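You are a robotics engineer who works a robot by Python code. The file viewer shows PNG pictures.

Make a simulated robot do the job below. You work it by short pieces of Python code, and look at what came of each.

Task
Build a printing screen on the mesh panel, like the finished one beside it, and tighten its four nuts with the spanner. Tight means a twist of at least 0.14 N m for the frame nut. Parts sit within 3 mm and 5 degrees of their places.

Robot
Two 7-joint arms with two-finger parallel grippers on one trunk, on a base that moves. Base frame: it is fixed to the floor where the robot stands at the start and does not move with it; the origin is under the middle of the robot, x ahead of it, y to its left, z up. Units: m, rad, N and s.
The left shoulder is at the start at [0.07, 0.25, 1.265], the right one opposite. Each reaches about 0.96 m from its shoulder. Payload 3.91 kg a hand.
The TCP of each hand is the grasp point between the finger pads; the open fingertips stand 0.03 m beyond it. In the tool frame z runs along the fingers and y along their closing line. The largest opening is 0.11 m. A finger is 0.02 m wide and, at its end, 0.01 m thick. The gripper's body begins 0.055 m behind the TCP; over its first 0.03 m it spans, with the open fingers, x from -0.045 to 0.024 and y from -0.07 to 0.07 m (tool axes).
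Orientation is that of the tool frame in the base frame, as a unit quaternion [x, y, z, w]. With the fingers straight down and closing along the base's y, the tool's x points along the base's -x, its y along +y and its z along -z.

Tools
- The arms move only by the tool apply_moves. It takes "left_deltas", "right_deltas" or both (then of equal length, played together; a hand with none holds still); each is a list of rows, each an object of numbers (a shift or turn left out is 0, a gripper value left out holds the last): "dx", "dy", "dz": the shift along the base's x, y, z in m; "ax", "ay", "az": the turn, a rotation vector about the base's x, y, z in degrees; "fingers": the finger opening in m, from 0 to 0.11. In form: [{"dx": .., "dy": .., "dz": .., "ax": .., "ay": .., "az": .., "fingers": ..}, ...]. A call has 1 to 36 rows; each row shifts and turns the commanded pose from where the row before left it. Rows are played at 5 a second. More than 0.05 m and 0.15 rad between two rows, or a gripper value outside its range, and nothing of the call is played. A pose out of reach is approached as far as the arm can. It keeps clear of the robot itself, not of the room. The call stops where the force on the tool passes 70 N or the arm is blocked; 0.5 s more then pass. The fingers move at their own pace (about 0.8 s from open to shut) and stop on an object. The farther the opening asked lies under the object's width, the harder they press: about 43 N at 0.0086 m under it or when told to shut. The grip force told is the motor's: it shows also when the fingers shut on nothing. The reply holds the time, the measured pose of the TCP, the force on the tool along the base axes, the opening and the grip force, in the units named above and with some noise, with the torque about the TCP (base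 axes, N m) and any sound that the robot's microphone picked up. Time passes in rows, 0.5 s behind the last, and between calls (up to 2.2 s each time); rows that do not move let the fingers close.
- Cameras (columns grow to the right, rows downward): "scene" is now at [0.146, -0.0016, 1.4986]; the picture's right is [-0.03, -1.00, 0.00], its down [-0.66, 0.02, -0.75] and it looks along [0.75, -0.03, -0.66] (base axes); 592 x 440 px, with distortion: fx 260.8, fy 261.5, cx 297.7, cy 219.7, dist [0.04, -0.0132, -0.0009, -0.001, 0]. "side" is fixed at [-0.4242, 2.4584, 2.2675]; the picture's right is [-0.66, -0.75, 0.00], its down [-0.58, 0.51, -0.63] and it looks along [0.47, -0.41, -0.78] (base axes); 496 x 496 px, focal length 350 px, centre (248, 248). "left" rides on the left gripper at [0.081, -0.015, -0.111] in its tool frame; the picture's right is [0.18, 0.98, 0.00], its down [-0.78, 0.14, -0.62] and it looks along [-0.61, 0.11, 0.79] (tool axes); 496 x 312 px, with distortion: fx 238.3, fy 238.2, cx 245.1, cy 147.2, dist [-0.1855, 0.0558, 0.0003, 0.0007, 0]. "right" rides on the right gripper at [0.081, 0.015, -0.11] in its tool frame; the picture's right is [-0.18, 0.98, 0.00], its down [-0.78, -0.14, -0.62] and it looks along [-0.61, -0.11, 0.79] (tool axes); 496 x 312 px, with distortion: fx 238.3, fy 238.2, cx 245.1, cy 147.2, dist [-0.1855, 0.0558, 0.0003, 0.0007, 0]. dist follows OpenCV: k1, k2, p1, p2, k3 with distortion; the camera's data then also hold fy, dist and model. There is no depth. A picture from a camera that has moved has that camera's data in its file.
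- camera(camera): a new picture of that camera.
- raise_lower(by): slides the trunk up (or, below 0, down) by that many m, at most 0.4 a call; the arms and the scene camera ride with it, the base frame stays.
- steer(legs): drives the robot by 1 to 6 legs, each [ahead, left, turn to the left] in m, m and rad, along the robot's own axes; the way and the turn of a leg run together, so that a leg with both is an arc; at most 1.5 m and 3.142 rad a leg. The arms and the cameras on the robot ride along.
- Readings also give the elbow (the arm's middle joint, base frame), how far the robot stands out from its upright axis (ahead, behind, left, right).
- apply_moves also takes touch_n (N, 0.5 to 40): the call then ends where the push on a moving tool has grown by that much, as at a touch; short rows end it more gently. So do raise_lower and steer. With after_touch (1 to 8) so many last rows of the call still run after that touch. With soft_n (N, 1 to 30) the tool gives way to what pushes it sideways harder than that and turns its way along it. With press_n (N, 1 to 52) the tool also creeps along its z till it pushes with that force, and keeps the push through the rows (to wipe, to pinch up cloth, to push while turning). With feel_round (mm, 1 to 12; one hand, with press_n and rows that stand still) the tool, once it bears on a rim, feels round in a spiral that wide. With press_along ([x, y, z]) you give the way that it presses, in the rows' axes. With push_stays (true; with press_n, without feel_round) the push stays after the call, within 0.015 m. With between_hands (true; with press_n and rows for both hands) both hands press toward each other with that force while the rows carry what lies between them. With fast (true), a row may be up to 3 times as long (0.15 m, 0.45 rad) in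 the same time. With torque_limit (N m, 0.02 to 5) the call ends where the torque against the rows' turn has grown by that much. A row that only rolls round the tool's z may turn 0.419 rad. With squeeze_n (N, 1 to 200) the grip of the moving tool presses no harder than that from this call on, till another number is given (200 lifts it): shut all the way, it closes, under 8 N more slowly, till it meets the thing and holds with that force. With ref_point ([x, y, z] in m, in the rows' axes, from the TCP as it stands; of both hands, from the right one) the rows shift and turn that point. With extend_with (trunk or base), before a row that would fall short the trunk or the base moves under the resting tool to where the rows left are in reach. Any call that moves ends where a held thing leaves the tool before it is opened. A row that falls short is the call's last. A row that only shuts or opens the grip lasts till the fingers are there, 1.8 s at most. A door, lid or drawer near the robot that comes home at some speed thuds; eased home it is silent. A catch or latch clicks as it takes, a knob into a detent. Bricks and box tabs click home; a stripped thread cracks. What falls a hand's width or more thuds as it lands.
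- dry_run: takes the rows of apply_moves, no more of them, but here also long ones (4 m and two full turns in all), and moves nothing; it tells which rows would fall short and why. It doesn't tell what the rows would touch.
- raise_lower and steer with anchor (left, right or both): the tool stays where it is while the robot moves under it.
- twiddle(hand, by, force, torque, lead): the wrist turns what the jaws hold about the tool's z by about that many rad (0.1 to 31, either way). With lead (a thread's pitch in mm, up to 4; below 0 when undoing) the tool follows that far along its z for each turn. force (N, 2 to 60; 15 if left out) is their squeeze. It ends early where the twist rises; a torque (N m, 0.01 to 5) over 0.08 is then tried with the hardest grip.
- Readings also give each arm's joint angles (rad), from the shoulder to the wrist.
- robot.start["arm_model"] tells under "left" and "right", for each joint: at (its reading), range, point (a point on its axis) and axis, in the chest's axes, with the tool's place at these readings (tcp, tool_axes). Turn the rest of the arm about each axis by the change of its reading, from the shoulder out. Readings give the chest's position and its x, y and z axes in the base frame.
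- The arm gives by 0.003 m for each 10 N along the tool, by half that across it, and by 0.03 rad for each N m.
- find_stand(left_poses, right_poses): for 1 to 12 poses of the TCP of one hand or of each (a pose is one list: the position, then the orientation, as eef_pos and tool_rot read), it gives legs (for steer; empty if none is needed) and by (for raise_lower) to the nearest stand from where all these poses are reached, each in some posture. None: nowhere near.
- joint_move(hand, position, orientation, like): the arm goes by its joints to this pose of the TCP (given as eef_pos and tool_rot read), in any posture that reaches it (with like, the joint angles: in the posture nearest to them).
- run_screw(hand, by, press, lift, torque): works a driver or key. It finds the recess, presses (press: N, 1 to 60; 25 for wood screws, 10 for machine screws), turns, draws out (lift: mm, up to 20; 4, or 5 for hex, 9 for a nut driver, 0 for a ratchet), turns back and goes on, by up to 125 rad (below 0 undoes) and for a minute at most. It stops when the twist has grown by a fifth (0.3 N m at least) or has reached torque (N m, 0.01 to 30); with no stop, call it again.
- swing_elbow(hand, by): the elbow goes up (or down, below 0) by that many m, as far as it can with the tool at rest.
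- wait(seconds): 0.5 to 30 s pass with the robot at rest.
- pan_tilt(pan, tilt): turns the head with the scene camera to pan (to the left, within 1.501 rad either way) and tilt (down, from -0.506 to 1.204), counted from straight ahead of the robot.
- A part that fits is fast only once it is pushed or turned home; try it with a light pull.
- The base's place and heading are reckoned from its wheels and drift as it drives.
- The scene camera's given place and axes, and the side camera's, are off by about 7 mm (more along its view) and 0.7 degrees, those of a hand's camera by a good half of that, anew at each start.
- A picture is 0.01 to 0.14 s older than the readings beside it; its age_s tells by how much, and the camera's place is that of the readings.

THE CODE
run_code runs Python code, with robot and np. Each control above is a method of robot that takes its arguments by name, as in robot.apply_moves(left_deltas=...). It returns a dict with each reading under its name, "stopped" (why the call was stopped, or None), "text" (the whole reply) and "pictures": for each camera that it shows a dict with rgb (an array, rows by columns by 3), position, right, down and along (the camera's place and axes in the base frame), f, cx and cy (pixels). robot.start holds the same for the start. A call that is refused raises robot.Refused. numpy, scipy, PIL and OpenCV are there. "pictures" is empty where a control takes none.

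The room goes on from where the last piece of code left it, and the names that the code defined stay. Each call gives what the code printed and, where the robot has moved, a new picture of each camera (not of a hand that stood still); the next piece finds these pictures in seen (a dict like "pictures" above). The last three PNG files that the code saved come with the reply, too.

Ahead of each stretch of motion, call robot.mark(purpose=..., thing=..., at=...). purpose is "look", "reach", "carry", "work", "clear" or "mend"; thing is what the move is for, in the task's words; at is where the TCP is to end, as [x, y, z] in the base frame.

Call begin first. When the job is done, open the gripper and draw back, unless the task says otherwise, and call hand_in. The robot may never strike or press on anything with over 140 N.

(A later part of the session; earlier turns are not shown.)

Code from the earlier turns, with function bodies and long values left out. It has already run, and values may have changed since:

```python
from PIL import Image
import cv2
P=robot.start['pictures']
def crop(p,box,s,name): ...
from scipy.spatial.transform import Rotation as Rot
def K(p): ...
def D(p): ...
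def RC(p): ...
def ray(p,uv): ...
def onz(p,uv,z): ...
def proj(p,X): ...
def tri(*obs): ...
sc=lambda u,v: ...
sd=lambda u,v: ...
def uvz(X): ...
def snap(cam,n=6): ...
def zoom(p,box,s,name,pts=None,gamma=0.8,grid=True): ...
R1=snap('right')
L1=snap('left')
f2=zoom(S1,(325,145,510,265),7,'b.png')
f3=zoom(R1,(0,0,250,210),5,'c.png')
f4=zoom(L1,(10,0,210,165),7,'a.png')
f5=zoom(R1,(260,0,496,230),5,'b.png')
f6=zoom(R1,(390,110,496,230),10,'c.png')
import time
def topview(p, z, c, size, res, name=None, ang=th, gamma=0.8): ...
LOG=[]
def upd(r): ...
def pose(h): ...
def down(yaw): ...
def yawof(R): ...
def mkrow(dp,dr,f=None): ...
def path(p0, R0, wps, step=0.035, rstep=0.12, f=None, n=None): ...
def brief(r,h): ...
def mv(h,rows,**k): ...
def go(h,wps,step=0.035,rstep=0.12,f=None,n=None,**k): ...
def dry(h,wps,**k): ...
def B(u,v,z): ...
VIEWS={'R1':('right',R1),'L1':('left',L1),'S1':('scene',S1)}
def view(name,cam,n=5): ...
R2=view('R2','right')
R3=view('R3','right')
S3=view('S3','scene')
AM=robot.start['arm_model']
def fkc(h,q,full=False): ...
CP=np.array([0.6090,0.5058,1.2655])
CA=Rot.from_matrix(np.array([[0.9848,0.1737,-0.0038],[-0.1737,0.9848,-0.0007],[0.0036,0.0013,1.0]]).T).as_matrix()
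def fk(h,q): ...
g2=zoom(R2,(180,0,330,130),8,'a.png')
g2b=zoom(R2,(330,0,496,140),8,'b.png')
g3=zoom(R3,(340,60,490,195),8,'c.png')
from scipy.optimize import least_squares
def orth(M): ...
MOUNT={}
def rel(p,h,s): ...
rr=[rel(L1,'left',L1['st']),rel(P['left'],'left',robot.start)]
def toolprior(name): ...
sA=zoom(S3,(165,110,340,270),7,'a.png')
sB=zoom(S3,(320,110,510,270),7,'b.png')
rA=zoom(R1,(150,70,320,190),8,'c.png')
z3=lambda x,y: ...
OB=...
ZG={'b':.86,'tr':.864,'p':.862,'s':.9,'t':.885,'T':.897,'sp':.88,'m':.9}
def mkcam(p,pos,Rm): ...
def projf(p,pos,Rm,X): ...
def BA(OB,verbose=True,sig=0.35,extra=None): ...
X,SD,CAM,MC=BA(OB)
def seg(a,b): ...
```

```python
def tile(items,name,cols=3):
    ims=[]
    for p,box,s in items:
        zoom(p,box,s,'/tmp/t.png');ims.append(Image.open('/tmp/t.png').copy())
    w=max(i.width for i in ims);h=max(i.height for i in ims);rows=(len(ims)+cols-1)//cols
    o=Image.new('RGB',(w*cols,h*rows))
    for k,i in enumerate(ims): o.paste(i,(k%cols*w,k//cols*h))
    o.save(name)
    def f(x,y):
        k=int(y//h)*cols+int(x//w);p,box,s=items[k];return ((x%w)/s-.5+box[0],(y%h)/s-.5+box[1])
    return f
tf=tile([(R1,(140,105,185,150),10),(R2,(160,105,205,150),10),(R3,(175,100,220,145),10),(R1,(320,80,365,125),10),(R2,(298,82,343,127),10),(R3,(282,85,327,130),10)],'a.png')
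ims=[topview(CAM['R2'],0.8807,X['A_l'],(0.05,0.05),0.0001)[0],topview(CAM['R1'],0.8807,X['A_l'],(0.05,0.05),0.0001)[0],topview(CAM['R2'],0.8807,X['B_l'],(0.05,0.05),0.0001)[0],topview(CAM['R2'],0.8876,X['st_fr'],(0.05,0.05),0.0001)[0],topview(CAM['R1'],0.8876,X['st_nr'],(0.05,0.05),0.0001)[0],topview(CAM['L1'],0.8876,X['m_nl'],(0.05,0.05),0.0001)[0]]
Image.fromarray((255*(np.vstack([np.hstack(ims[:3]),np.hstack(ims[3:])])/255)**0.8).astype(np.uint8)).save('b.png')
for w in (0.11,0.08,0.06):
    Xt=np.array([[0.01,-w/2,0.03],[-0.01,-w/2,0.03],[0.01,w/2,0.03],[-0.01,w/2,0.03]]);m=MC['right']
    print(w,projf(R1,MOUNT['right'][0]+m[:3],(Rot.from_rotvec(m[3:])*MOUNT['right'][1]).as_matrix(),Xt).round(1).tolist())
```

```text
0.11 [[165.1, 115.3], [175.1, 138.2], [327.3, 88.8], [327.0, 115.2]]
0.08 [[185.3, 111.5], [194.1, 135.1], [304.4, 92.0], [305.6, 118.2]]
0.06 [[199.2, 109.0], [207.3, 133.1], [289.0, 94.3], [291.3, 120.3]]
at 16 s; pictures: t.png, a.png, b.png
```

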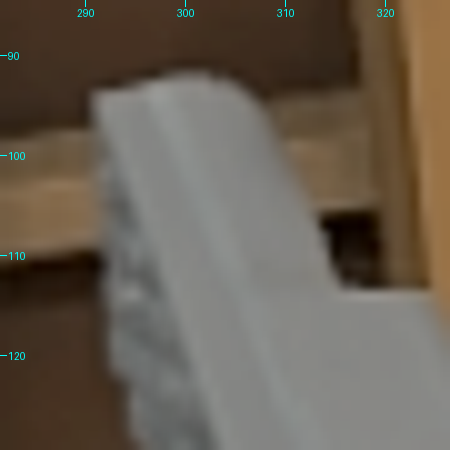

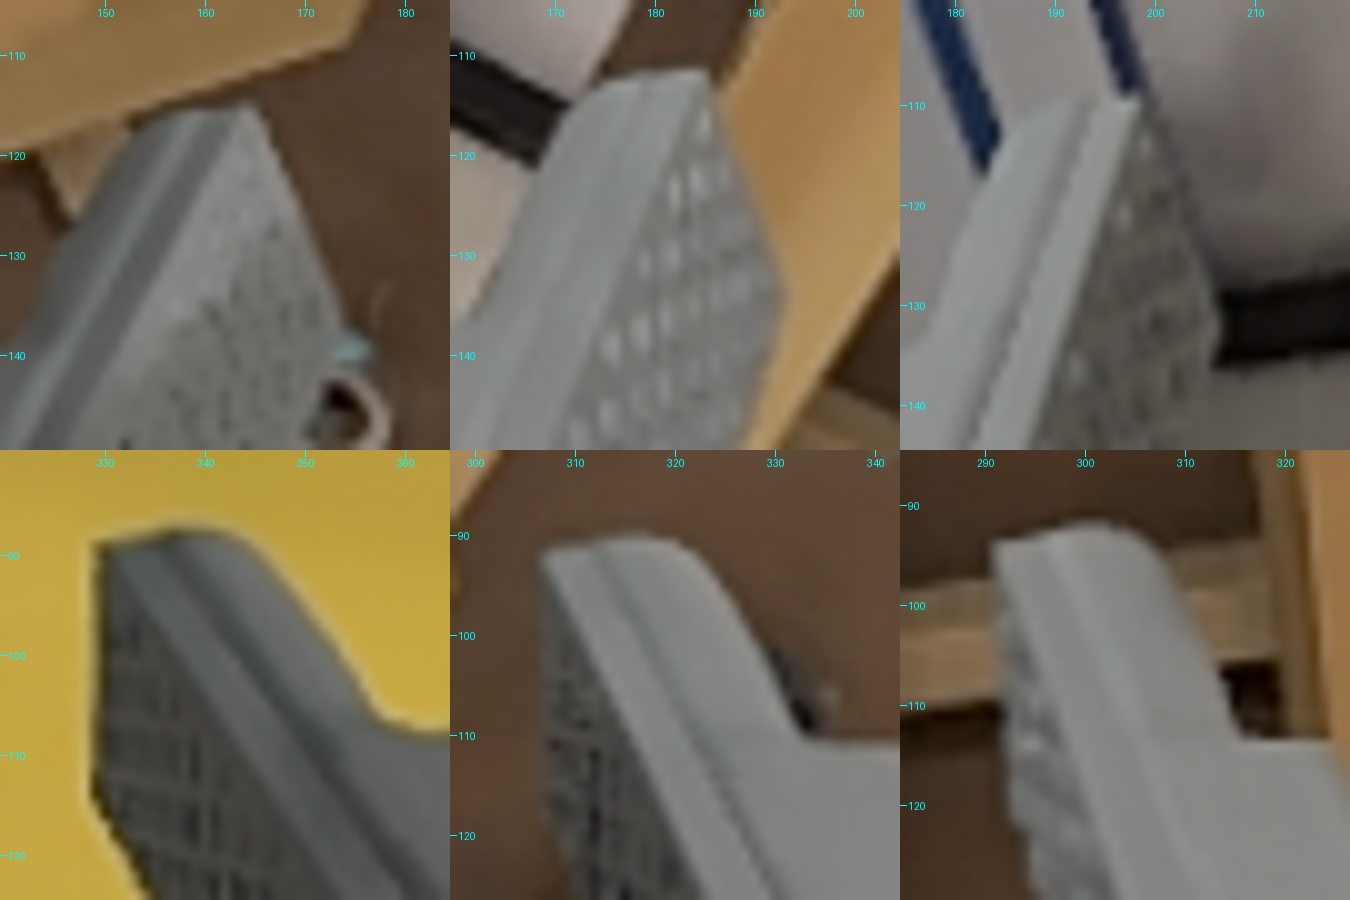

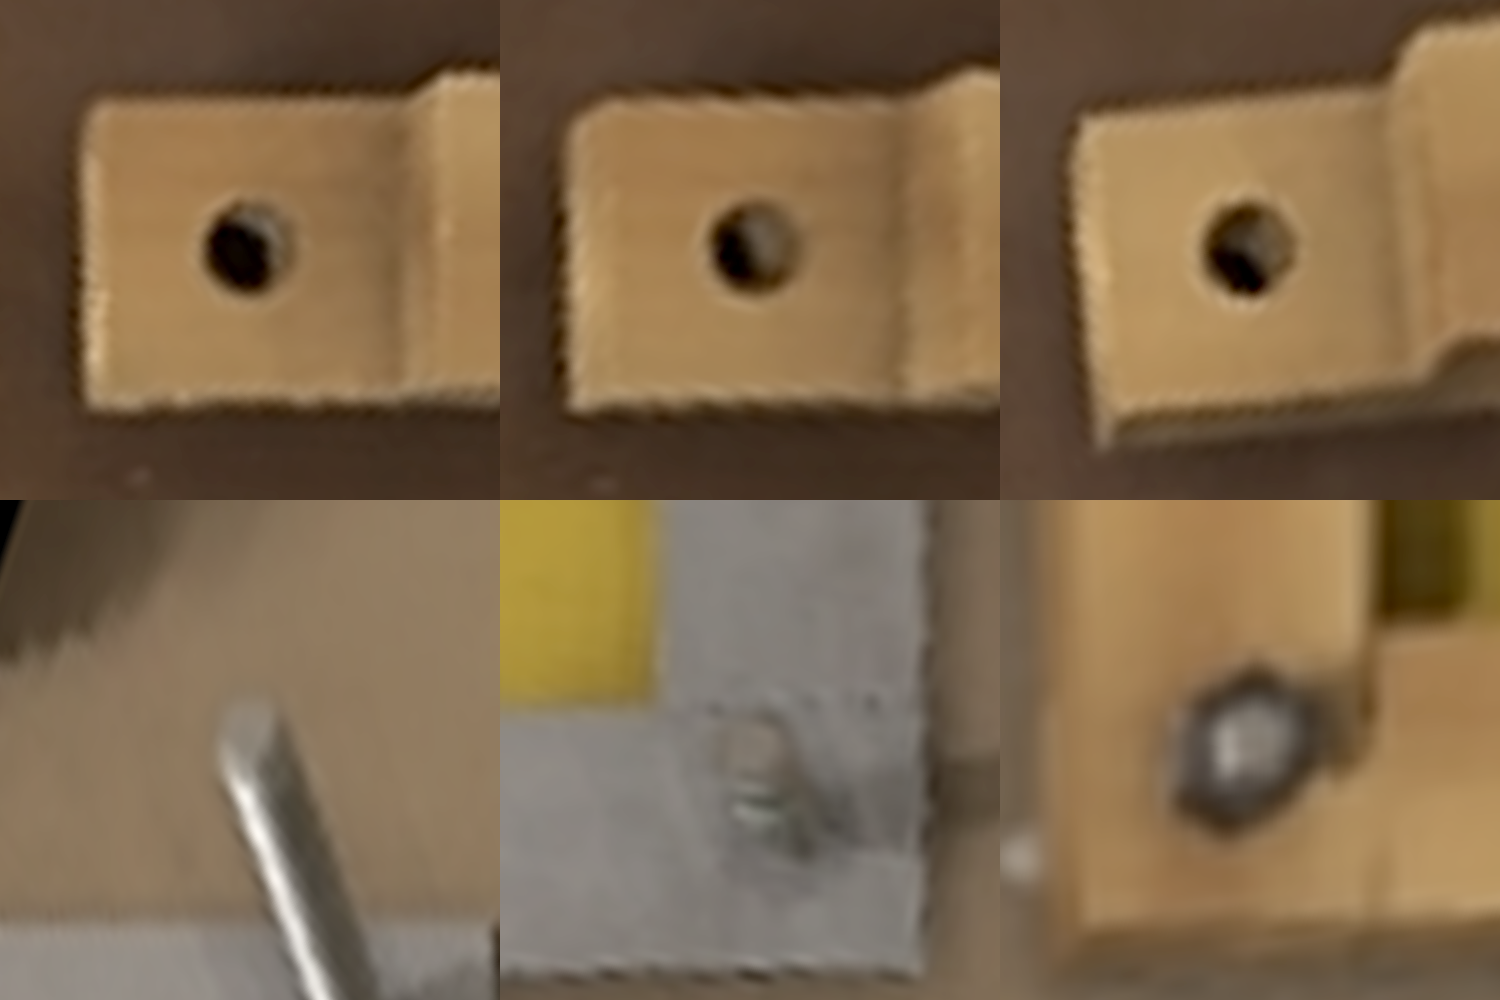

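```python
FO={'right':[(0.1100,-1,1,(164.6,114.6)),(0.11,1,1,(328.6,88.6)),(0.11,1,-1,(328.3,114.3)),(0.0801,-1,1,(185.2,111.0)),(0.0801,-1,-1,(193.5,134.3)),(0.0801,1,1,(306.3,91.5)),(0.0801,1,-1,(306.8,117.8)),(0.0599,-1,1,(199.0,108.7)),(0.0599,-1,-1,(207.0,132.2)),(0.0599,1,1,(290.6,93.8)),(0.0599,1,-1,(292.3,119.7))]}
def fing(x):
    out=[]
    for h,i in (('right',0),('left',6)):
        if h not in FO: continue
        m=x[i:i+6];Xt=np.array([[0.01*sx,sy*(w/2+0.0006),0.03] for w,sy,sx,_ in FO[h]])
        out.append(((projf(R1,MOUNT[h][0]+m[:3],(Rot.from_rotvec(m[3:])*MOUNT[h][1]).as_matrix(),Xt)-np.array([o[3] for o in FO[h]]))/np.array([0.5,1.2])).ravel())
    return np.concatenate(out)
def extra(X,x):
    o=[]
    # panel rectangle with the studs in its corner squares
    a=X['in_nl']-X['in_nr'];b=X['in_fr']-X['in_nr'];ea=a/np.linalg.norm(a);eb=b/np.linalg.norm(b)
    o+=list((X['in_fl']-X['in_nl']-b)[:2]/.0001)+[ea@eb/.0005]
    for n,m,sa,sb in (('st_fr','in_fr',-1,1),('st_fl','in_fl',1,1),('st_nr','in_nr',-1,-1)):
        o+=list((X[n]-X[m]-0.015*(sa*ea+sb*eb))[:2]/.0003)
    for n,m,sa,sb in (('out_fr','in_fr',-1,1),('out_fl','in_fl',1,1),('out_nr','in_nr',-1,-1)):
        o+=list((X[n]-X[m]-0.03*(sa*ea+sb*eb))[:2]/.0004)
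    L=np.linalg.norm(a)+.03;W=np.linalg.norm(b)+.03;nn=lambda p,q:np.linalg.norm((X[p]-X[q])[:2])
    o+=[(nn('A_l','A_r')-L)/.0003,(nn('D_l','D_r')-W)/.0003,(nn('C_n','C_f')-W)/.0003,(nn('m_nl','m_nr')-L)/.0003,(nn('m_fl','m_nl')-W)/.0003]
    return np.r_[o,fing(x)]
del OB['C_n'][1]['S1']
X,SD,CAM,MC=BA(OB,extra=extra)
for n in ('A_l','A_r','B_l','C_n','C_f','D_l','D_r','st_nr','st_fr','st_fl'): print(n,X[n],(SD[n]*1e3).round(1))
for a,b in [('in_nl','in_nr'),('in_fr','in_nr'),('A_l','A_r'),('D_l','D_r'),('C_f','C_n'),('A_top_fl','A_top_fr')]: seg(a,b)
cA=(X['A_l']+X['A_r'])/2;d=X['A_l']-X['A_r'];yA=np.degrees(np.arctan2(d[1],d[0]))-180
zg=X['A_top_fl'][2]+0.009;print(cA,yA,zg)
robot.mark(purpose="reach",thing="near long frame bar",at=[cA[0],cA[1],zg])
r=go('right',[((cA[0],cA[1],0.94),down(yA)),((cA[0],cA[1],zg),None)],step=0.025,f=0.05)
R4=view('R4','right');S4=view('S4','scene')
print(fk('right',r['right_joint angles'])[0])
zoom(R4,(100,0,496,220),4,'a.png');zoom(S4,(320,130,510,270),7,'b.png')
```

```text
cost 144.6053641675365 n 154
right [-0.5313 -0.6112  0.3342] [ 0.1955 -0.2144  0.09  ] sd [0.43   0.3528 0.4077] [0.0905 0.1257 0.1431]
left [-0.7505  0.4344 -0.4109] [-0.0116 -0.0355 -0.1695] sd [1.7113 1.929  1.6739] [0.1936 0.205  0.186 ]
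scene [-3.2549 -4.4295  3.8005] [-0.012   0.5442  0.3369] sd [1.9662 1.8338 1.9161] [0.1208 0.1706 0.1476]
{'T': np.float64(0.8932), 'b': np.float64(0.8526), 'm': np.float64(0.8899), 'p': np.float64(0.8534), 's': np.float64(0.8885), 'sp': np.float64(0.8765), 't': np.float64(0.8829), 'tr': np.float64(0.8539)}
L1 rms 0.20 [0.0382 0.0323 0.0235] [ 0.0001 -0.0005  0.0111] []
R1 rms 0.34 [-0.1043 -0.3435  0.2017] [-0.0174  0.0034 -0.0401] [('in_fl', array([-0.8, -0.3])), ('C_n', array([-0.1, -1.6]))]
R2 rms 0.25 [ 0.0565  0.4339 -0.3556] [ 0.0054 -0.005  -0.0176] [('st_fr', array([-1. , -0.3]))]
R3 rms 0.29 [ 0.0421 -0.0783  0.0925] [-0.0152 -0.0039  0.0361] []
S1 rms 0.48 [ 0.01    0.0364 -0.0023] [ 0.0123 -0.0048  0.0095] [('jaw_n', array([-0.5, -1.2]))]
S3 rms 0.32 [-0.0136 -0.0413  0.0065] [-0.0124  0.0072 -0.008 ] [('out_fr', array([-0.4, -0.9])), ('st_nr', array([ 0.3, -1.1]))]
A_l [1.0136 0.3931 0.8828] [0.6 0.6 1.6]
A_r [1.0636 0.1495 0.8829] [0.8 1.4 1.6]
B_l [1.0803 0.4072 0.8829] [0.8 0.6 1.6]
C_n [1.1147 0.1091 0.8829] [1.4 2.2 1.6]
C_f [1.3007 0.1392 0.8931] [1.8 1.9 1.4]
D_l [1.2399 0.3727 0.8828] [1.6 1.  1.6]
D_r [1.2795 0.188  0.8933] [1.6 1.5 1.4]
st_nr [1.0187 0.5434 0.8885] [0.7 0.6 1.5]
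st_fr [1.2037 0.5809 0.8885] [1.4 0.8 1.5]
st_fl [1.1543 0.8244 0.8884] [1.5 1.5 1.5]
in_nl in_nr 0.2187 101.45
in_fr in_nr 0.1587 11.45
A_l A_r 0.2487 101.60
D_l D_r 0.1889 102.10
C_f C_n 0.1884 9.20
A_top_fl A_top_fr 0.2210 101.57
[1.0386 0.2713 0.8829] -78.3999407726383 0.9021845768594956
right t 16.9 pos [1.0377 0.2693 0.9006] yaw -78.88 z [ 0.0015 -0.0013 -1.    ] F [0.3, 0.8, -0.3] T [0.0, -0.01, 0.02] w 0.0502 g 0.1 j [0.92, 1.213, -1.405, 2.272, -2.04, 1.377, -0.506] elb [0.9074, -0.0704, 1.1709] STOP None
["right joints allow a turn about the tool's z of: [3.491, -2.443]"]
[1.0358 0.2687 0.903 ]
at 17 s; pictures: scene, right, side, a.png, b.png
```

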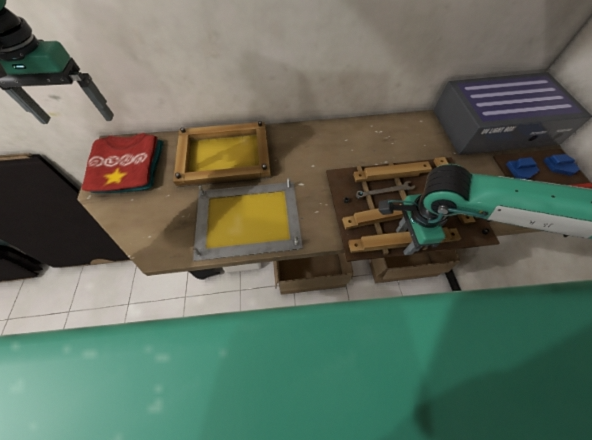

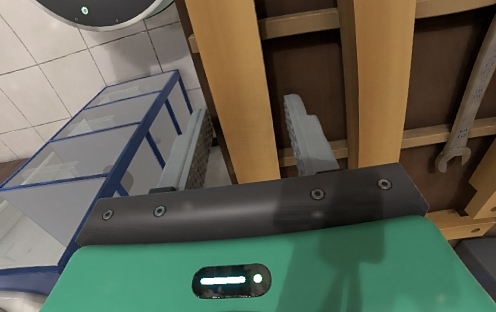

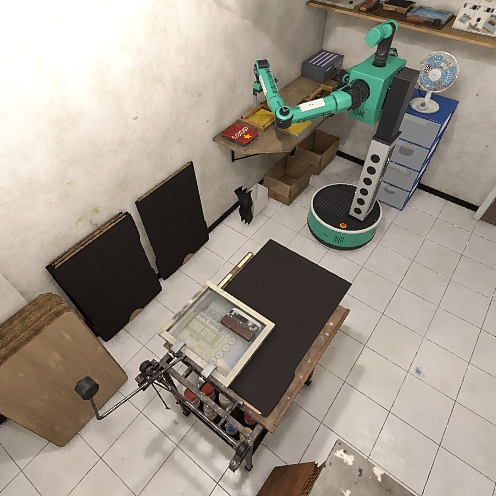

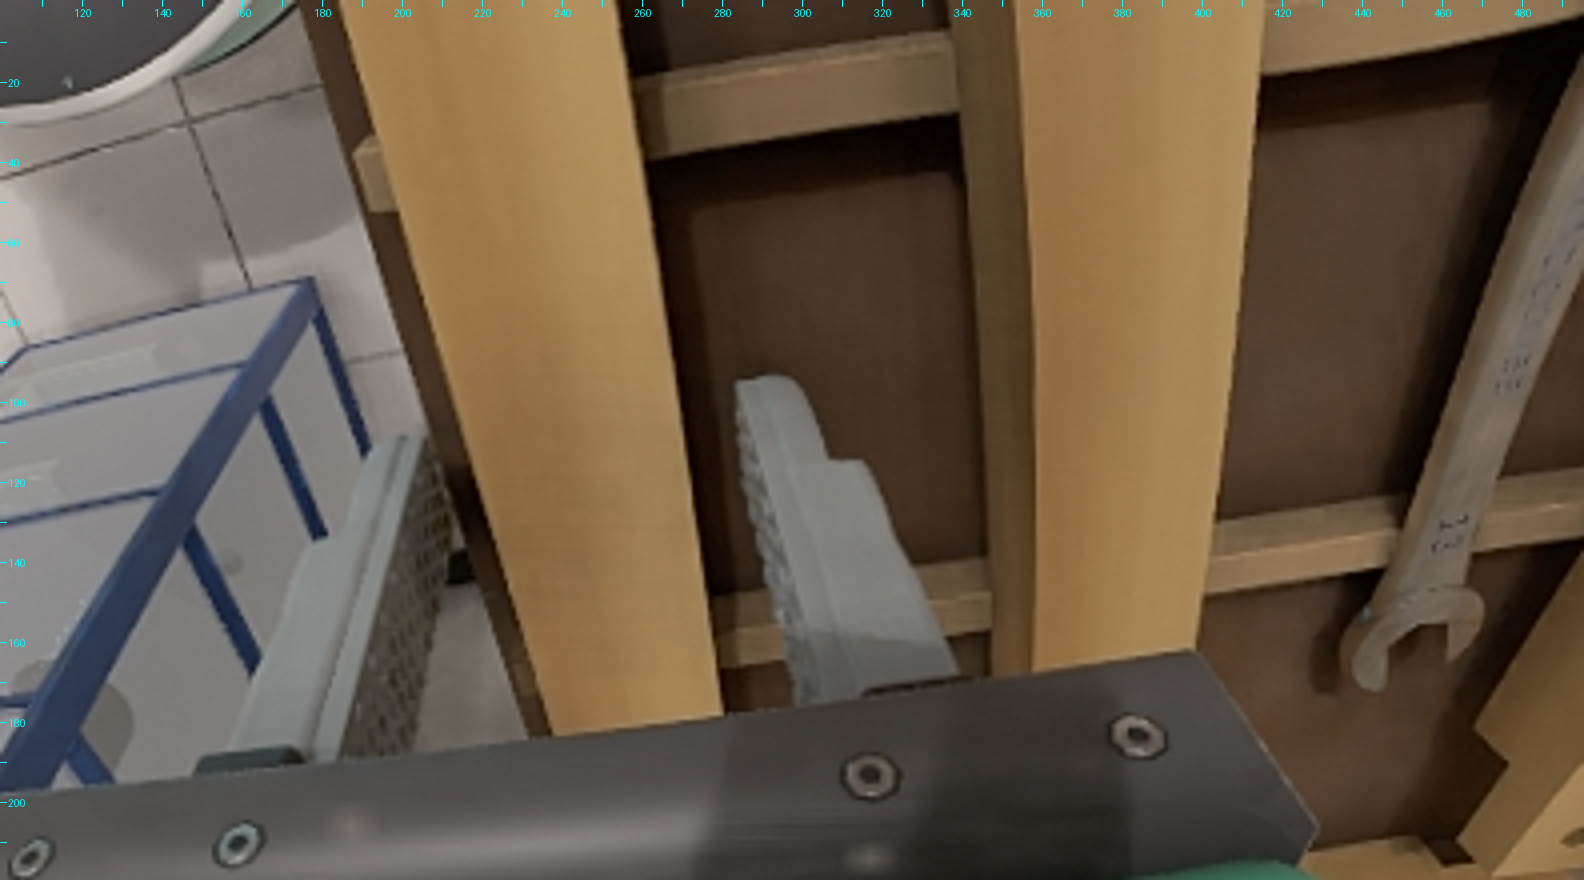

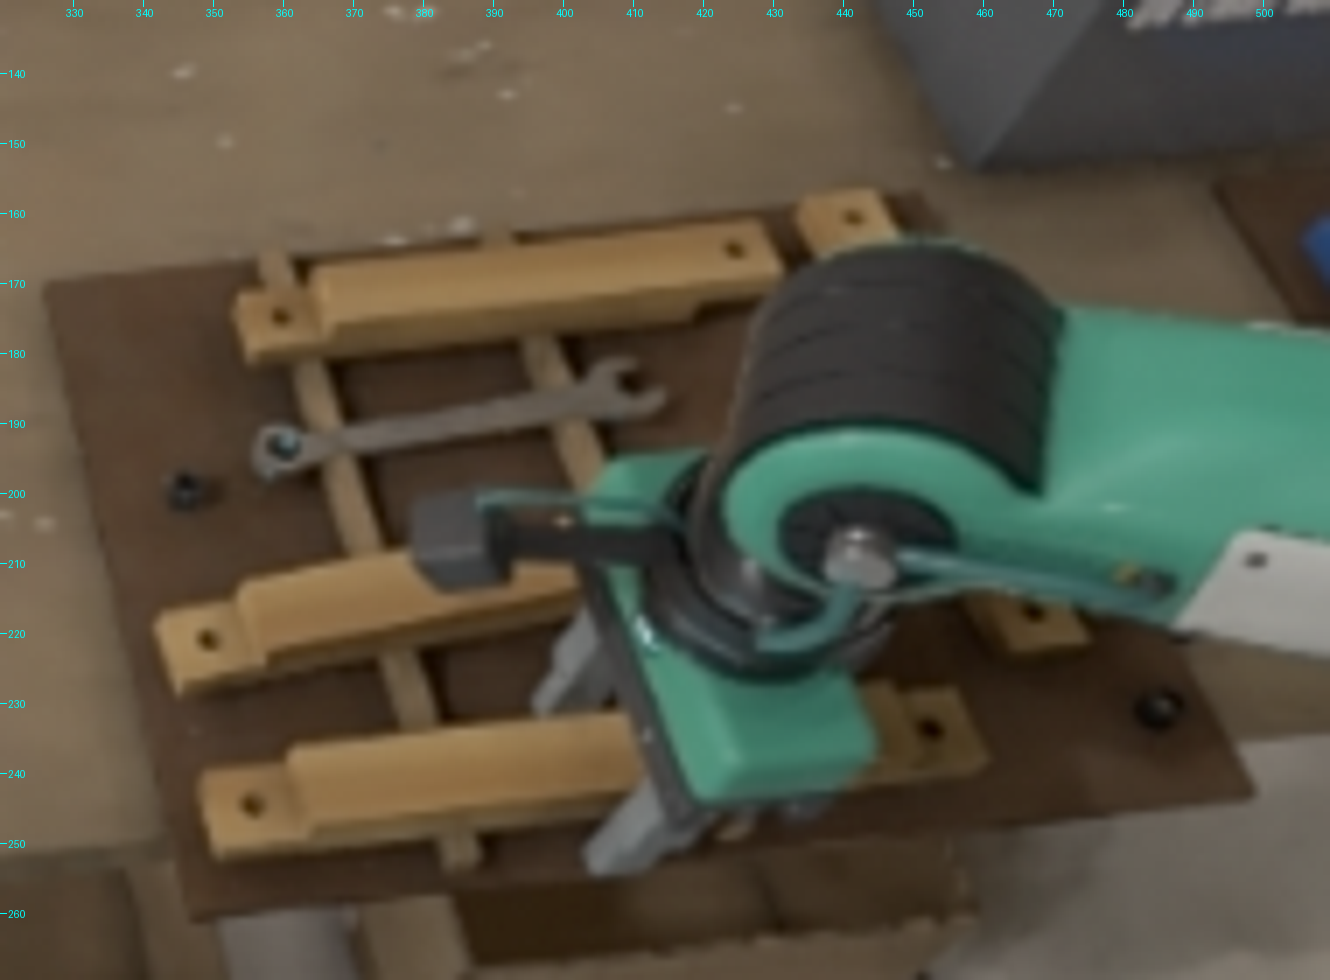

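```python
from scipy.ndimage import map_coordinates, gaussian_filter
PV={};PR={}
def addp(n,v,sd,mean=None):
    PV[n]=float(v);PR[n]=(float(v if mean is None else mean),sd)
def vec(Pm,n,k): return np.array([Pm[f'{n}{i}'] for i in range(k)])
def rv2m(v): return cv2.Rodrigues(np.asarray(v,float))[0]
def rz(a): c,s=np.cos(a),np.sin(a);return np.array([[c,-s,0],[s,c,0],[0,0,1.]])
for h in MC:
    for i in range(6): addp(f'm{h}{i}',MC[h][i],([.006]*3+[.009]*3 if h=='scene' else [.0025]*3+[.005]*3)[i],0)
TP={};MM={h:MOUNT[h][1].as_matrix() for h in MOUNT};SC0=(np.array(S3['position']),RC(S3))
def regview(v):
    h=VIEWS[v][0]
    if h!='scene':
        t,R=toolprior(v);TP[v]=(t,R.as_matrix())
    for i in range(6): addp(f'v{v}_{i}',0,([.0003]*3+[.0008]*3 if h=='scene' else [.0006]*3+[.0013]*3)[i])
for v in ('R1','R2','R3','R4','L1','S1','S3','S4'): regview(v)
def toolf(Pm,v):
    d=vec(Pm,f'v{v}_',6);return TP[v][0]+d[:3],rv2m(d[3:])@TP[v][1]
def camf(Pm,v):
    h=VIEWS[v][0];m=vec(Pm,'m'+h,6)
    if h=='scene':
        d=vec(Pm,f'v{v}_',6);return SC0[0]+m[:3]+d[:3],rv2m(m[3:]+d[3:])@SC0[1]
    t,R=toolf(Pm,v);return t+R@(MOUNT[h][0]+m[:3]),R@rv2m(m[3:])@MM[h]
def C(v): return mkcam(VIEWS[v][1],*camf(PV,v))
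# dims
addp('L',.249,.003);addp('W',.189,.003);addp('bw',.030,.001);addp('bh',.024,.003);addp('rh',.0046,.001);addp('rs',.004,.001);addp('iw',.030,.001);addp('zp',.8535,.005);addp('dm',.001,.0005);addp('zr',.870,.005);addp('hs',.034,.004);addp('sh',.0150,.001)
def addobj(n,c,yaw): addp(n+'x',c[0],.02);addp(n+'y',c[1],.02);addp(n+'a',np.radians(yaw),.1)
def ang(d): return np.degrees(np.arctan2(d[1],d[0]))
addobj('P',(X['in_nl']+X['in_fr'])/2,101.45)
addobj('A',cA,101.6);eB=np.array([np.cos(np.radians(107.3)),np.sin(np.radians(107.3)),0]);addobj('B',X['B_l']-.1245*eB,107.3)
addobj('D',(X['D_l']+X['D_r'])/2,101.5);addobj('C',(X['C_n']+X['C_f'])/2,190.5)   # local +x = lower-tab end
FR={}
def frame(Pm,o,v=None):
    if o in FR: return FR[o](Pm,v)
    return np.array([Pm[o+'x'],Pm[o+'y'],Pm['zp'] if o[0]=='P' else Pm['zr']]),rz(Pm[o+'a'])
def W3(Pm,o,x,v=None):
    t,R=frame(Pm,o,v);return t+np.asarray(x,float)@R.T
EO={}  # (view,obj,key)->dict
def undist(p,uv): 
    n=cv2.undistortPointsIter(np.asarray(uv,float)[:,None],K(p),D(p),None,None,(3,100,1e-10))[:,0];return np.c_[n,np.ones(len(n))]
def chan(p,kind):
    if kind not in p:
        im=p['rgb'].astype(float)
        p[kind]={'lum':im@[.4,.45,.15],'yel':(im[...,0]+im[...,1])/2-im[...,2],'red':im[...,0]-im[...,2]}[kind]
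    return p[kind]
def barboxes(Pm,o):
    l=Pm['L' if o[0] in 'AB' else 'W']/2;w=Pm['bw']/2;h=Pm['bh']
    return [([-l+w,-w,0],[l-w,w,h]),([l-w,-w,0],[l+w,w,h/2]),(([-l-w,-w,0],[-l+w,w,h/2]) if o[0] in 'AB' else ([-l-w,-w,h/2],[-l+w,w,h]))]
def hitbox(c,Xs,t,R,lo,hi,pad):
    a=(c-t)@R;d=(Xs-c)@R;d=np.where(np.abs(d)<1e-12,1e-12,d)
    t1=(np.array(lo)-pad-a)/d;t2=(np.array(hi)+pad-a)/d
    tn=np.minimum(t1,t2).max(1);tf_=np.maximum(t1,t2).min(1);return (tn<tf_)&(tn<1)&(tf_>0)
PRES={v:['A','B','C','D'] for v in VIEWS};MASK={}
def visible(v,o,Xs,uv):
    h,p=VIEWS[v];c,_=camf(PV,v);H,W_=p['rgb'].shape[:2]
    ok=(uv[:,0]>4)&(uv[:,0]<W_-5)&(uv[:,1]>4)&(uv[:,1]<H-5)
    for b in PRES[v]:
        for lo,hi in barboxes(PV,b): ok&=~hitbox(c,Xs,*frame(PV,b,v),lo,hi,-.0006 if b==o else .002)
    if h!='scene':
        t,R=toolf(PV,v);w=p['st'].get(h+'_width',.11)/2
        for lo,hi in [([-.011,w,-.06],[.011,w+.012,.031]),([-.011,-w-.012,-.06],[.011,-w,.031]),([-.012,w,-.06],[.012,w+.02,0.0]),([-.012,-w-.02,-.06],[.012,-w,0.0]),([-.045,-.072,-.09],[.025,.072,-.052])]: ok&=~hitbox(c,Xs,t,R,lo,hi,.002)
        ln=(197-(uv[:,0]-100)*.115) if h=='right' else (197-(391-uv[:,0])*.115)
        ok&=(uv[:,1]<ln-5)|(np.abs(uv[:,0]-245)>185)
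    for poly in MASK.get(v,[]): ok&=np.array([cv2.pointPolygonTest(np.array(poly,np.float32),(float(a),float(b)),False)<0 for a,b in uv])
    return ok
def search(p,uv,nrm,kind,sign,rng,thr):
    s=np.arange(-rng-1,rng+1.01,.1);tg=np.c_[-nrm[:,1],nrm[:,0]]
    pr=0
    for k in (-1,0,1):
        Q=uv[:,None]+s[None,:,None]*nrm[:,None]+k*.8*tg[:,None]
        pr=pr+map_coordinates(chan(p,kind),[Q[...,1],Q[...,0]],order=3,mode='nearest')/3
    g=(pr[:,12:]-pr[:,:-12])/1.2;s2=s[6:-6];g=g*sign if sign else np.abs(g)
    i=g.argmax(1);ok=(g.max(1)>thr)&(i>0)&(i<len(s2)-1)
    return uv+s2[i][:,None]*nrm,ok
def ext_line(v,o,key,fn,outward,kind='lum',sign=0,rng=2,thr=5,trim=.003,sig=.25):
    p=VIEWS[v][1];c,Rm=camf(PV,v);a,b=W3(PV,o,fn(PV),v);ln=np.linalg.norm(b-a)
    ts=np.linspace(trim/ln,1-trim/ln,max(4,int(ln/.003)));Xs=a+ts[:,None]*(b-a)
    cc=(Xs-c)@Rm;fr=(cc[:,2]>.02)&(np.hypot(cc[:,0],cc[:,1])<1.5*cc[:,2]);Xs=Xs[fr]
    EO.pop((v,o,key),None)
    if len(Xs)<3: return
    uv=projf(p,c,Rm,Xs);tg=projf(p,c,Rm,Xs+(b-a)*1e-3)-uv;tg/=np.linalg.norm(tg,axis=1)[:,None];n=np.c_[-tg[:,1],tg[:,0]]
    od=projf(p,c,Rm,Xs+1e-3*frame(PV,o,v)[1]@np.array(outward,float))-uv;n*=np.sign((od*n).sum(1))[:,None]
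    q,ok=search(p,uv,n,kind,sign,rng,thr);ok&=visible(v,o,Xs,uv)
    if ok.sum()>=3: EO[(v,o,key)]=dict(t='l',fn=fn,uv=q[ok],n=undist(p,q[ok]),sig=sig)
def ext_circ(v,o,key,fn,rng=1.6,thr=5,sign=1,sig=.25):
    p=VIEWS[v][1];c,Rm=camf(PV,v);cc,r=fn(PV);a=np.linspace(0,2*np.pi,24,endpoint=False);e=np.c_[np.cos(a),np.sin(a),0*a]
    Xs=W3(PV,o,cc+r*e,v);k=(Xs-c)@Rm;EO.pop((v,o,key),None)
    if (k[:,2]<.02).any() or (np.hypot(k[:,0],k[:,1])>1.5*k[:,2]).any(): return
    uv=projf(p,c,Rm,Xs);tg=np.roll(uv,-1,0)-np.roll(uv,1,0);n=np.c_[-tg[:,1],tg[:,0]];n/=np.linalg.norm(n,axis=1)[:,None];n*=np.sign(((uv-uv.mean(0))*n).sum(1))[:,None]
    q,ok=search(p,uv,n,'lum',sign,rng,thr);ok&=visible(v,o,Xs,uv)
    if ok.sum()>=8: EO[(v,o,key)]=dict(t='c',fn=fn,uv=q[ok],n=undist(p,q[ok]),sig=sig)
def local_cam(v,o):
    t,R=frame(PV,o,v);return (camf(PV,v)[0]-t)@R
def ext_bar(v,o,rng=2,holes=True):
    cl=local_cam(v,o);Ln='L' if o[0] in 'AB' else 'W';up=1 if cl[2]>PV['bh']/2 else 0
    for s in (1,-1):
        facing=s*cl[1]>PV['bw']/2
        hz=(0 if facing else 1) if up else (1 if facing else 0)
        ext_line(v,o,f'side{s}',lambda Q,s=s,hz=hz:[[-Q[Ln]/2+.017,s*Q['bw']/2,hz*Q['bh']],[Q[Ln]/2-.017,s*Q['bw']/2,hz*Q['bh']]],[0,s,0],'lum',-1,rng)
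        if facing and s*cl[1]>PV['bw']/2+.25*abs(cl[2]): ext_line(v,o,f'top{s}',lambda Q,s=s:[[-Q[Ln]/2+.017,s*Q['bw']/2,up*Q['bh']],[Q[Ln]/2-.017,s*Q['bw']/2,up*Q['bh']]],[0,s,0],'lum',0,rng,sig=.5)
        z0,z1=(0.5,1) if (s<0 and o[0] in 'CD') else (0,0.5)
        if not up: z0,z1=z1,z0
        fz=z0 if s*cl[0]>PV[Ln]/2+PV['bw']/2 else z1
        ext_line(v,o,f'end{s}',lambda Q,s=s,fz=fz:[[s*(Q[Ln]+Q['bw'])/2,-.015,fz*Q['bh']],[s*(Q[Ln]+Q['bw'])/2,.015,fz*Q['bh']]],[s,0,0],'lum',-1,rng,sig=.35)
        if holes and VIEWS[v][0]!='scene': ext_circ(v,o,f'hole{s}',lambda Q,s=s,z1=z1:(np.array([s*Q[Ln]/2,0,z1*Q['bh']]),Q['rh']),rng=min(rng,2))
def ext_panel(v,o='P',rng=2):
    cl=local_cam(v,o)
    for s in (1,-1):
        k=1 if s*cl[1]<(PV['W']-PV['iw'])/2 else 0
        ext_line(v,o,f'il{s}',lambda Q,s=s,k=k:[[-.107,s*(Q['W']-Q['iw'])/2,-k*Q['dm']],[.107,s*(Q['W']-Q['iw'])/2,-k*Q['dm']]],[0,s,0],'yel',-1,rng,10)
        k=1 if s*cl[0]<(PV['L']-PV['iw'])/2 else 0
        ext_line(v,o,f'is{s}',lambda Q,s=s,k=k:[[s*(Q['L']-Q['iw'])/2,-.077,-k*Q['dm']],[s*(Q['L']-Q['iw'])/2,.077,-k*Q['dm']]],[s,0,0],'yel',-1,rng,10)
# tray rails
for n,c in (('Q',B(1.19,0.127,0)),('S',B(1.19,0.033,0))): addobj(n,c,11.2)
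addp('rw',.012,.003)
def ext_rail(v,o,rng=2):
    cl=local_cam(v,o)
    for s in (1,-1):
        if s*cl[1]<PV['rw']/2: ext_line(v,o,f'r{s}',lambda Q,s=s:[[-.135,s*Q['rw']/2,0],[.09,s*Q['rw']/2,0]],[0,s,0],'lum',-1,rng,8)
PO={}  # point observations
def addpt(n,obs,zg=None,sig=.4):
    v=list(obs)[0]
    if 'p'+n+'x' not in PV:
        x=onz(C(v),obs[v],PV[zg] if zg in PV else .88)
        if zg not in PV and len(obs)>1: x=tri(*[(C(k),u) for k,u in obs.items()])[0]
        addp('p'+n+'x',x[0],.05);addp('p'+n+'y',x[1],.05)
        if zg not in PV: addp('p'+n+'z',x[2],.05)
    PO.setdefault(n,dict(zg=zg if zg in PV else 'p'+n+'z',obs={},sig=sig))['obs'].update(obs)
def pt(Pm,n): return np.array([Pm['p'+n+'x'],Pm['p'+n+'y'],Pm[PO[n]['zg']]])
addp('zb',.852,.005)
for n,(g,o) in OB.items():
    if g=='b': addpt(n,o,'zb',.35)
LO={} # model points: (view,obj,key)->(fn,uv,sig)
for n,(sx,sy) in (('st_fr',(-1,-1)),('st_fl',(1,-1)),('st_nr',(-1,1))):
    for v,uv in OB[n][1].items(): LO[(v,'P',n)]=(lambda Q,sx=sx,sy=sy:[sx*Q['L']/2,sy*Q['W']/2,Q['hs']],uv,.7)
def edge_res(Pm,key,e,cam):
    v,o,_=key;c,Rm=cam;t,R=frame(Pm,o,v);f=VIEWS[v][1]['f']
    if e['t']=='l':
        a,b=(t+np.array(e['fn'](Pm))@R.T-c)@Rm;n=np.cross(a,b);return e['n']@n/np.hypot(n[0],n[1])*f
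    cc,r=e['fn'](Pm);cl=(c-t)@R;d=e['n']@Rm.T@R;k=(cc[2]-cl[2])/d[:,2];q=cl+d*k[:,None]-cc
    return (np.hypot(q[:,0],q[:,1])-r)/k*f
rob=lambda e:np.sign(e)*np.sqrt(4*np.log1p(e*e/4))
XTRA=[]
def resid(Pm,vs,free):
    cams={v:camf(Pm,v) for v in vs};out=[]
    for key,e in EO.items():
        if key[0] in cams: out.append(rob(edge_res(Pm,key,e,cams[key[0]])/e['sig'])*np.sqrt(min(1,6/len(e['n']))))
    for n,d in PO.items():
        for v,uv in d['obs'].items():
            if v in cams: out.append(rob((projf(VIEWS[v][1],*cams[v],pt(Pm,n)[None])[0]-uv)/d['sig']))
    for (v,o,k),(fn,uv,sg) in LO.items():
        if v in cams: out.append(rob((projf(VIEWS[v][1],*cams[v],W3(Pm,o,[fn(Pm)],v))[0]-uv)/sg))
    out.append(fing(np.r_[vec(Pm,'mright',6),vec(Pm,'mleft',6)]))
    for fn in XTRA: out.append(np.atleast_1d(fn(Pm)))
    out.append(np.array([(Pm[n]-PR[n][0])/PR[n][1] for n in free]));return np.concatenate(out)
SDV={}
def solve(vs=None,free=None,it=6):
    vs=vs or [v for v in VIEWS if f'v{v}_0' in PV];free=free or list(PV)
    def f(x):
        Q=dict(PV);Q.update(zip(free,x));return resid(Q,vs,free)
    s=least_squares(f,np.array([PV[n] for n in free]),x_scale=1e-3,max_nfev=it,diff_step=None)
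    PV.update(zip(free,map(float,s.x)));cov=np.linalg.inv(s.jac.T@s.jac);SDV.update(zip(free,np.sqrt(np.diag(cov))));print('cost %.0f'%(2*s.cost));return free,cov
def show(v,box,s,name): zoom(VIEWS[v][1],box,s,name,pts=np.vstack([e['uv'] for k,e in EO.items() if k[0]==v]))
def rep(vs):
    for v in vs:
        cam=camf(PV,v);print(v,(vec(PV,f'v{v}_',3)*1e3).round(2),np.degrees(vec(PV,f'v{v}_',6)[3:]).round(2),' '.join('%s.%s:%d:%.2f/%.2f'%(k[1],k[2],len(r),np.median(r),r.std()) for k,e in EO.items() if k[0]==v for r in [edge_res(PV,k,e,cam)]))
def pp(*ns): print({n:(round(np.degrees(PV[n]),3),round(np.degrees(SDV.get(n,0)),3)) if n[-1]=='a' else (round(PV[n]*1e3,2),round(SDV.get(n,0)*1e3,2)) for n in ns})
MASK['S1']=[[(280,60),(592,60),(592,290),(500,250),(490,195),(460,180),(435,175),(365,160),(365,208),(280,212)]]
MASK['S3']=[[(388,165),(420,160),(440,110),(520,110),(520,200),(475,215),(460,228),(428,242),(415,242),(403,210),(388,186)]]
MASK['S4']=[[(375,198),(420,190),(430,162),(520,165),(520,228),(450,226),(447,250),(400,258),(393,232),(375,215)]]
t0=time.time()
for rng in (3.5,2,1.5):
    for v in ('R1','R2','R3','R4','S1','S3','S4'):
        for o in 'ABCD': ext_bar(v,o,rng)
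        if v[0]=='R':
            for o in 'QS': ext_rail(v,o,rng*1.5)
    for v in ('R1','R2','L1','S1','S3','S4'): ext_panel(v,rng=rng)
    solve()
print(time.time()-t0)
rep(['R1','R2','R3','R4','L1','S3'])
pp('L','W','bw','bh','rh','iw','zp','zb','dm','zr','hs','rw');pp(*[o+k for o in 'PABCD' for k in 'xya']);pp(*[f'mright{i}' for i in range(6)])
show('R1',(0,0,496,210),3,'a.png');show('R3',(180,0,496,210),4,'b.png');show('R4',(160,0,496,220),4,'c.png')
```

```text
cost 1034
cost 739
cost 698
30.355310440063477
R1 [-0.05  1.45 -0.9 ] [ 0.05 -0.08 -0.06] A.side1:56:-0.09/0.62 A.end1:9:0.10/0.05 A.hole1:24:0.10/0.14 A.side-1:69:-0.12/0.11 A.end-1:7:-0.13/0.06 A.hole-1:15:0.02/0.33 B.side1:64:0.13/0.19 B.top1:69:0.35/0.14 B.end1:9:-0.01/0.10 B.hole1:24:-0.12/0.12 B.side-1:55:-0.00/0.10 B.end-1:9:-0.15/0.06 B.hole-1:15:0.14/0.42 C.side1:43:0.68/0.10 C.end1:9:-1.62/0.86 C.hole1:24:-0.14/0.77 C.side-1:48:-0.09/0.18 C.top-1:34:0.61/0.50 D.end1:4:-0.02/0.00 Q.r-1:12:0.19/0.05 S.r-1:28:0.07/0.07 P.il1:71:0.00/0.08 P.is1:51:0.01/0.21 P.il-1:27:-0.11/0.17 P.is-1:51:-0.12/0.11
R2 [-0.29  2.92 -1.05] [0.08 0.04 0.04] A.side1:31:0.00/0.55 A.end1:9:-0.10/0.09 A.hole1:15:0.01/0.12 A.side-1:40:-0.12/0.06 B.side1:50:0.00/0.40 B.top1:45:0.20/0.07 B.end1:9:0.01/0.11 B.hole1:24:0.10/0.08 B.side-1:37:-0.01/0.06 Q.r-1:33:0.07/0.25 S.r-1:14:-0.04/0.05 P.il-1:11:-0.02/0.14 P.is-1:17:-0.00/0.06
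R3 [-0.05 -2.22 -0.08] [-0.05  0.07 -0.03] A.side1:55:0.02/0.14 A.side-1:53:0.10/0.11 B.side1:30:-0.15/0.39 B.side-1:42:-0.12/0.22 D.side1:43:-0.12/0.11 D.top1:47:0.52/0.12 D.side-1:37:0.00/0.19 Q.r-1:5:-0.41/0.39 S.r-1:13:0.00/0.84
R4 [ 0.47 -2.    1.8 ] [ 0.03 -0.03  0.02] A.side1:32:-0.01/0.12 A.side-1:30:0.07/0.12 B.side1:28:-0.45/0.33 B.top1:28:0.13/0.18 B.side-1:27:-0.01/0.17 D.side1:8:0.02/0.04 Q.r-1:8:-0.06/0.11 S.r-1:6:-0.46/0.82
L1 [-0.06 -0.09  0.08] [-0.01  0.   -0.  ] 
S3 [-0.09  0.02  0.19] [-0.02 -0.01 -0.02] A.side1:64:-0.18/0.14 A.top1:53:-0.09/0.12 A.end1:9:-0.10/0.10 A.side-1:40:0.00/0.12 A.end-1:8:0.17/0.05 B.side1:39:0.01/0.09 B.top1:40:0.01/0.10 B.end1:9:-0.10/0.15 B.side-1:40:0.10/0.08 C.end1:4:-0.56/0.05 D.side1:21:-0.09/0.09 D.top1:19:-0.10/0.09 D.end1:9:-0.00/0.12 D.side-1:22:-0.05/0.06 P.il1:71:-0.00/0.07 P.is1:51:-0.10/0.09 P.il-1:71:-0.00/0.13 P.is-1:51:-0.01/0.09
{'L': (243.87, np.float64(0.7)), 'W': (184.9, np.float64(0.62)), 'bw': (29.47, np.float64(0.1)), 'bh': (22.46, np.float64(0.15)), 'rh': (4.39, np.float64(0.06)), 'iw': (29.12, np.float64(0.45)), 'zp': (857.75, np.float64(1.15)), 'zb': (856.2, np.float64(1.29)), 'dm': (0.65, np.float64(0.44)), 'zr': (875.3, np.float64(0.84)), 'hs': (34.48, np.float64(0.82)), 'rw': (12.07, np.float64(2.98))}
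{'Px': (1084.49, np.float64(0.99)), 'Py': (682.52, np.float64(0.85)), 'Pa': (np.float64(101.355), np.float64(0.145)), 'Ax': (1037.16, np.float64(0.38)), 'Ay': (277.4, np.float64(0.56)), 'Aa': (np.float64(101.558), np.float64(0.136)), 'Bx': (1113.95, np.float64(0.48)), 'By': (293.99, np.float64(0.6)), 'Ba': (np.float64(107.086), np.float64(0.138)), 'Cx': (1205.85, np.float64(0.83)), 'Cy': (134.89, np.float64(1.13)), 'Ca': (np.float64(190.64), np.float64(0.257)), 'Dx': (1252.61, np.float64(0.85)), 'Dy': (287.69, np.float64(0.88)), 'Da': (np.float64(101.932), np.float64(0.176))}
{'mright0': (-1.69, np.float64(0.33)), 'mright1': (-0.72, np.float64(0.27)), 'mright2': (0.4, np.float64(0.39)), 'mright3': (1.6, np.float64(1.14)), 'mright4': (0.45, np.float64(1.41)), 'mright5': (3.02, np.float64(2.35))}
at 17 s; pictures: a.png, b.png, c.png
```

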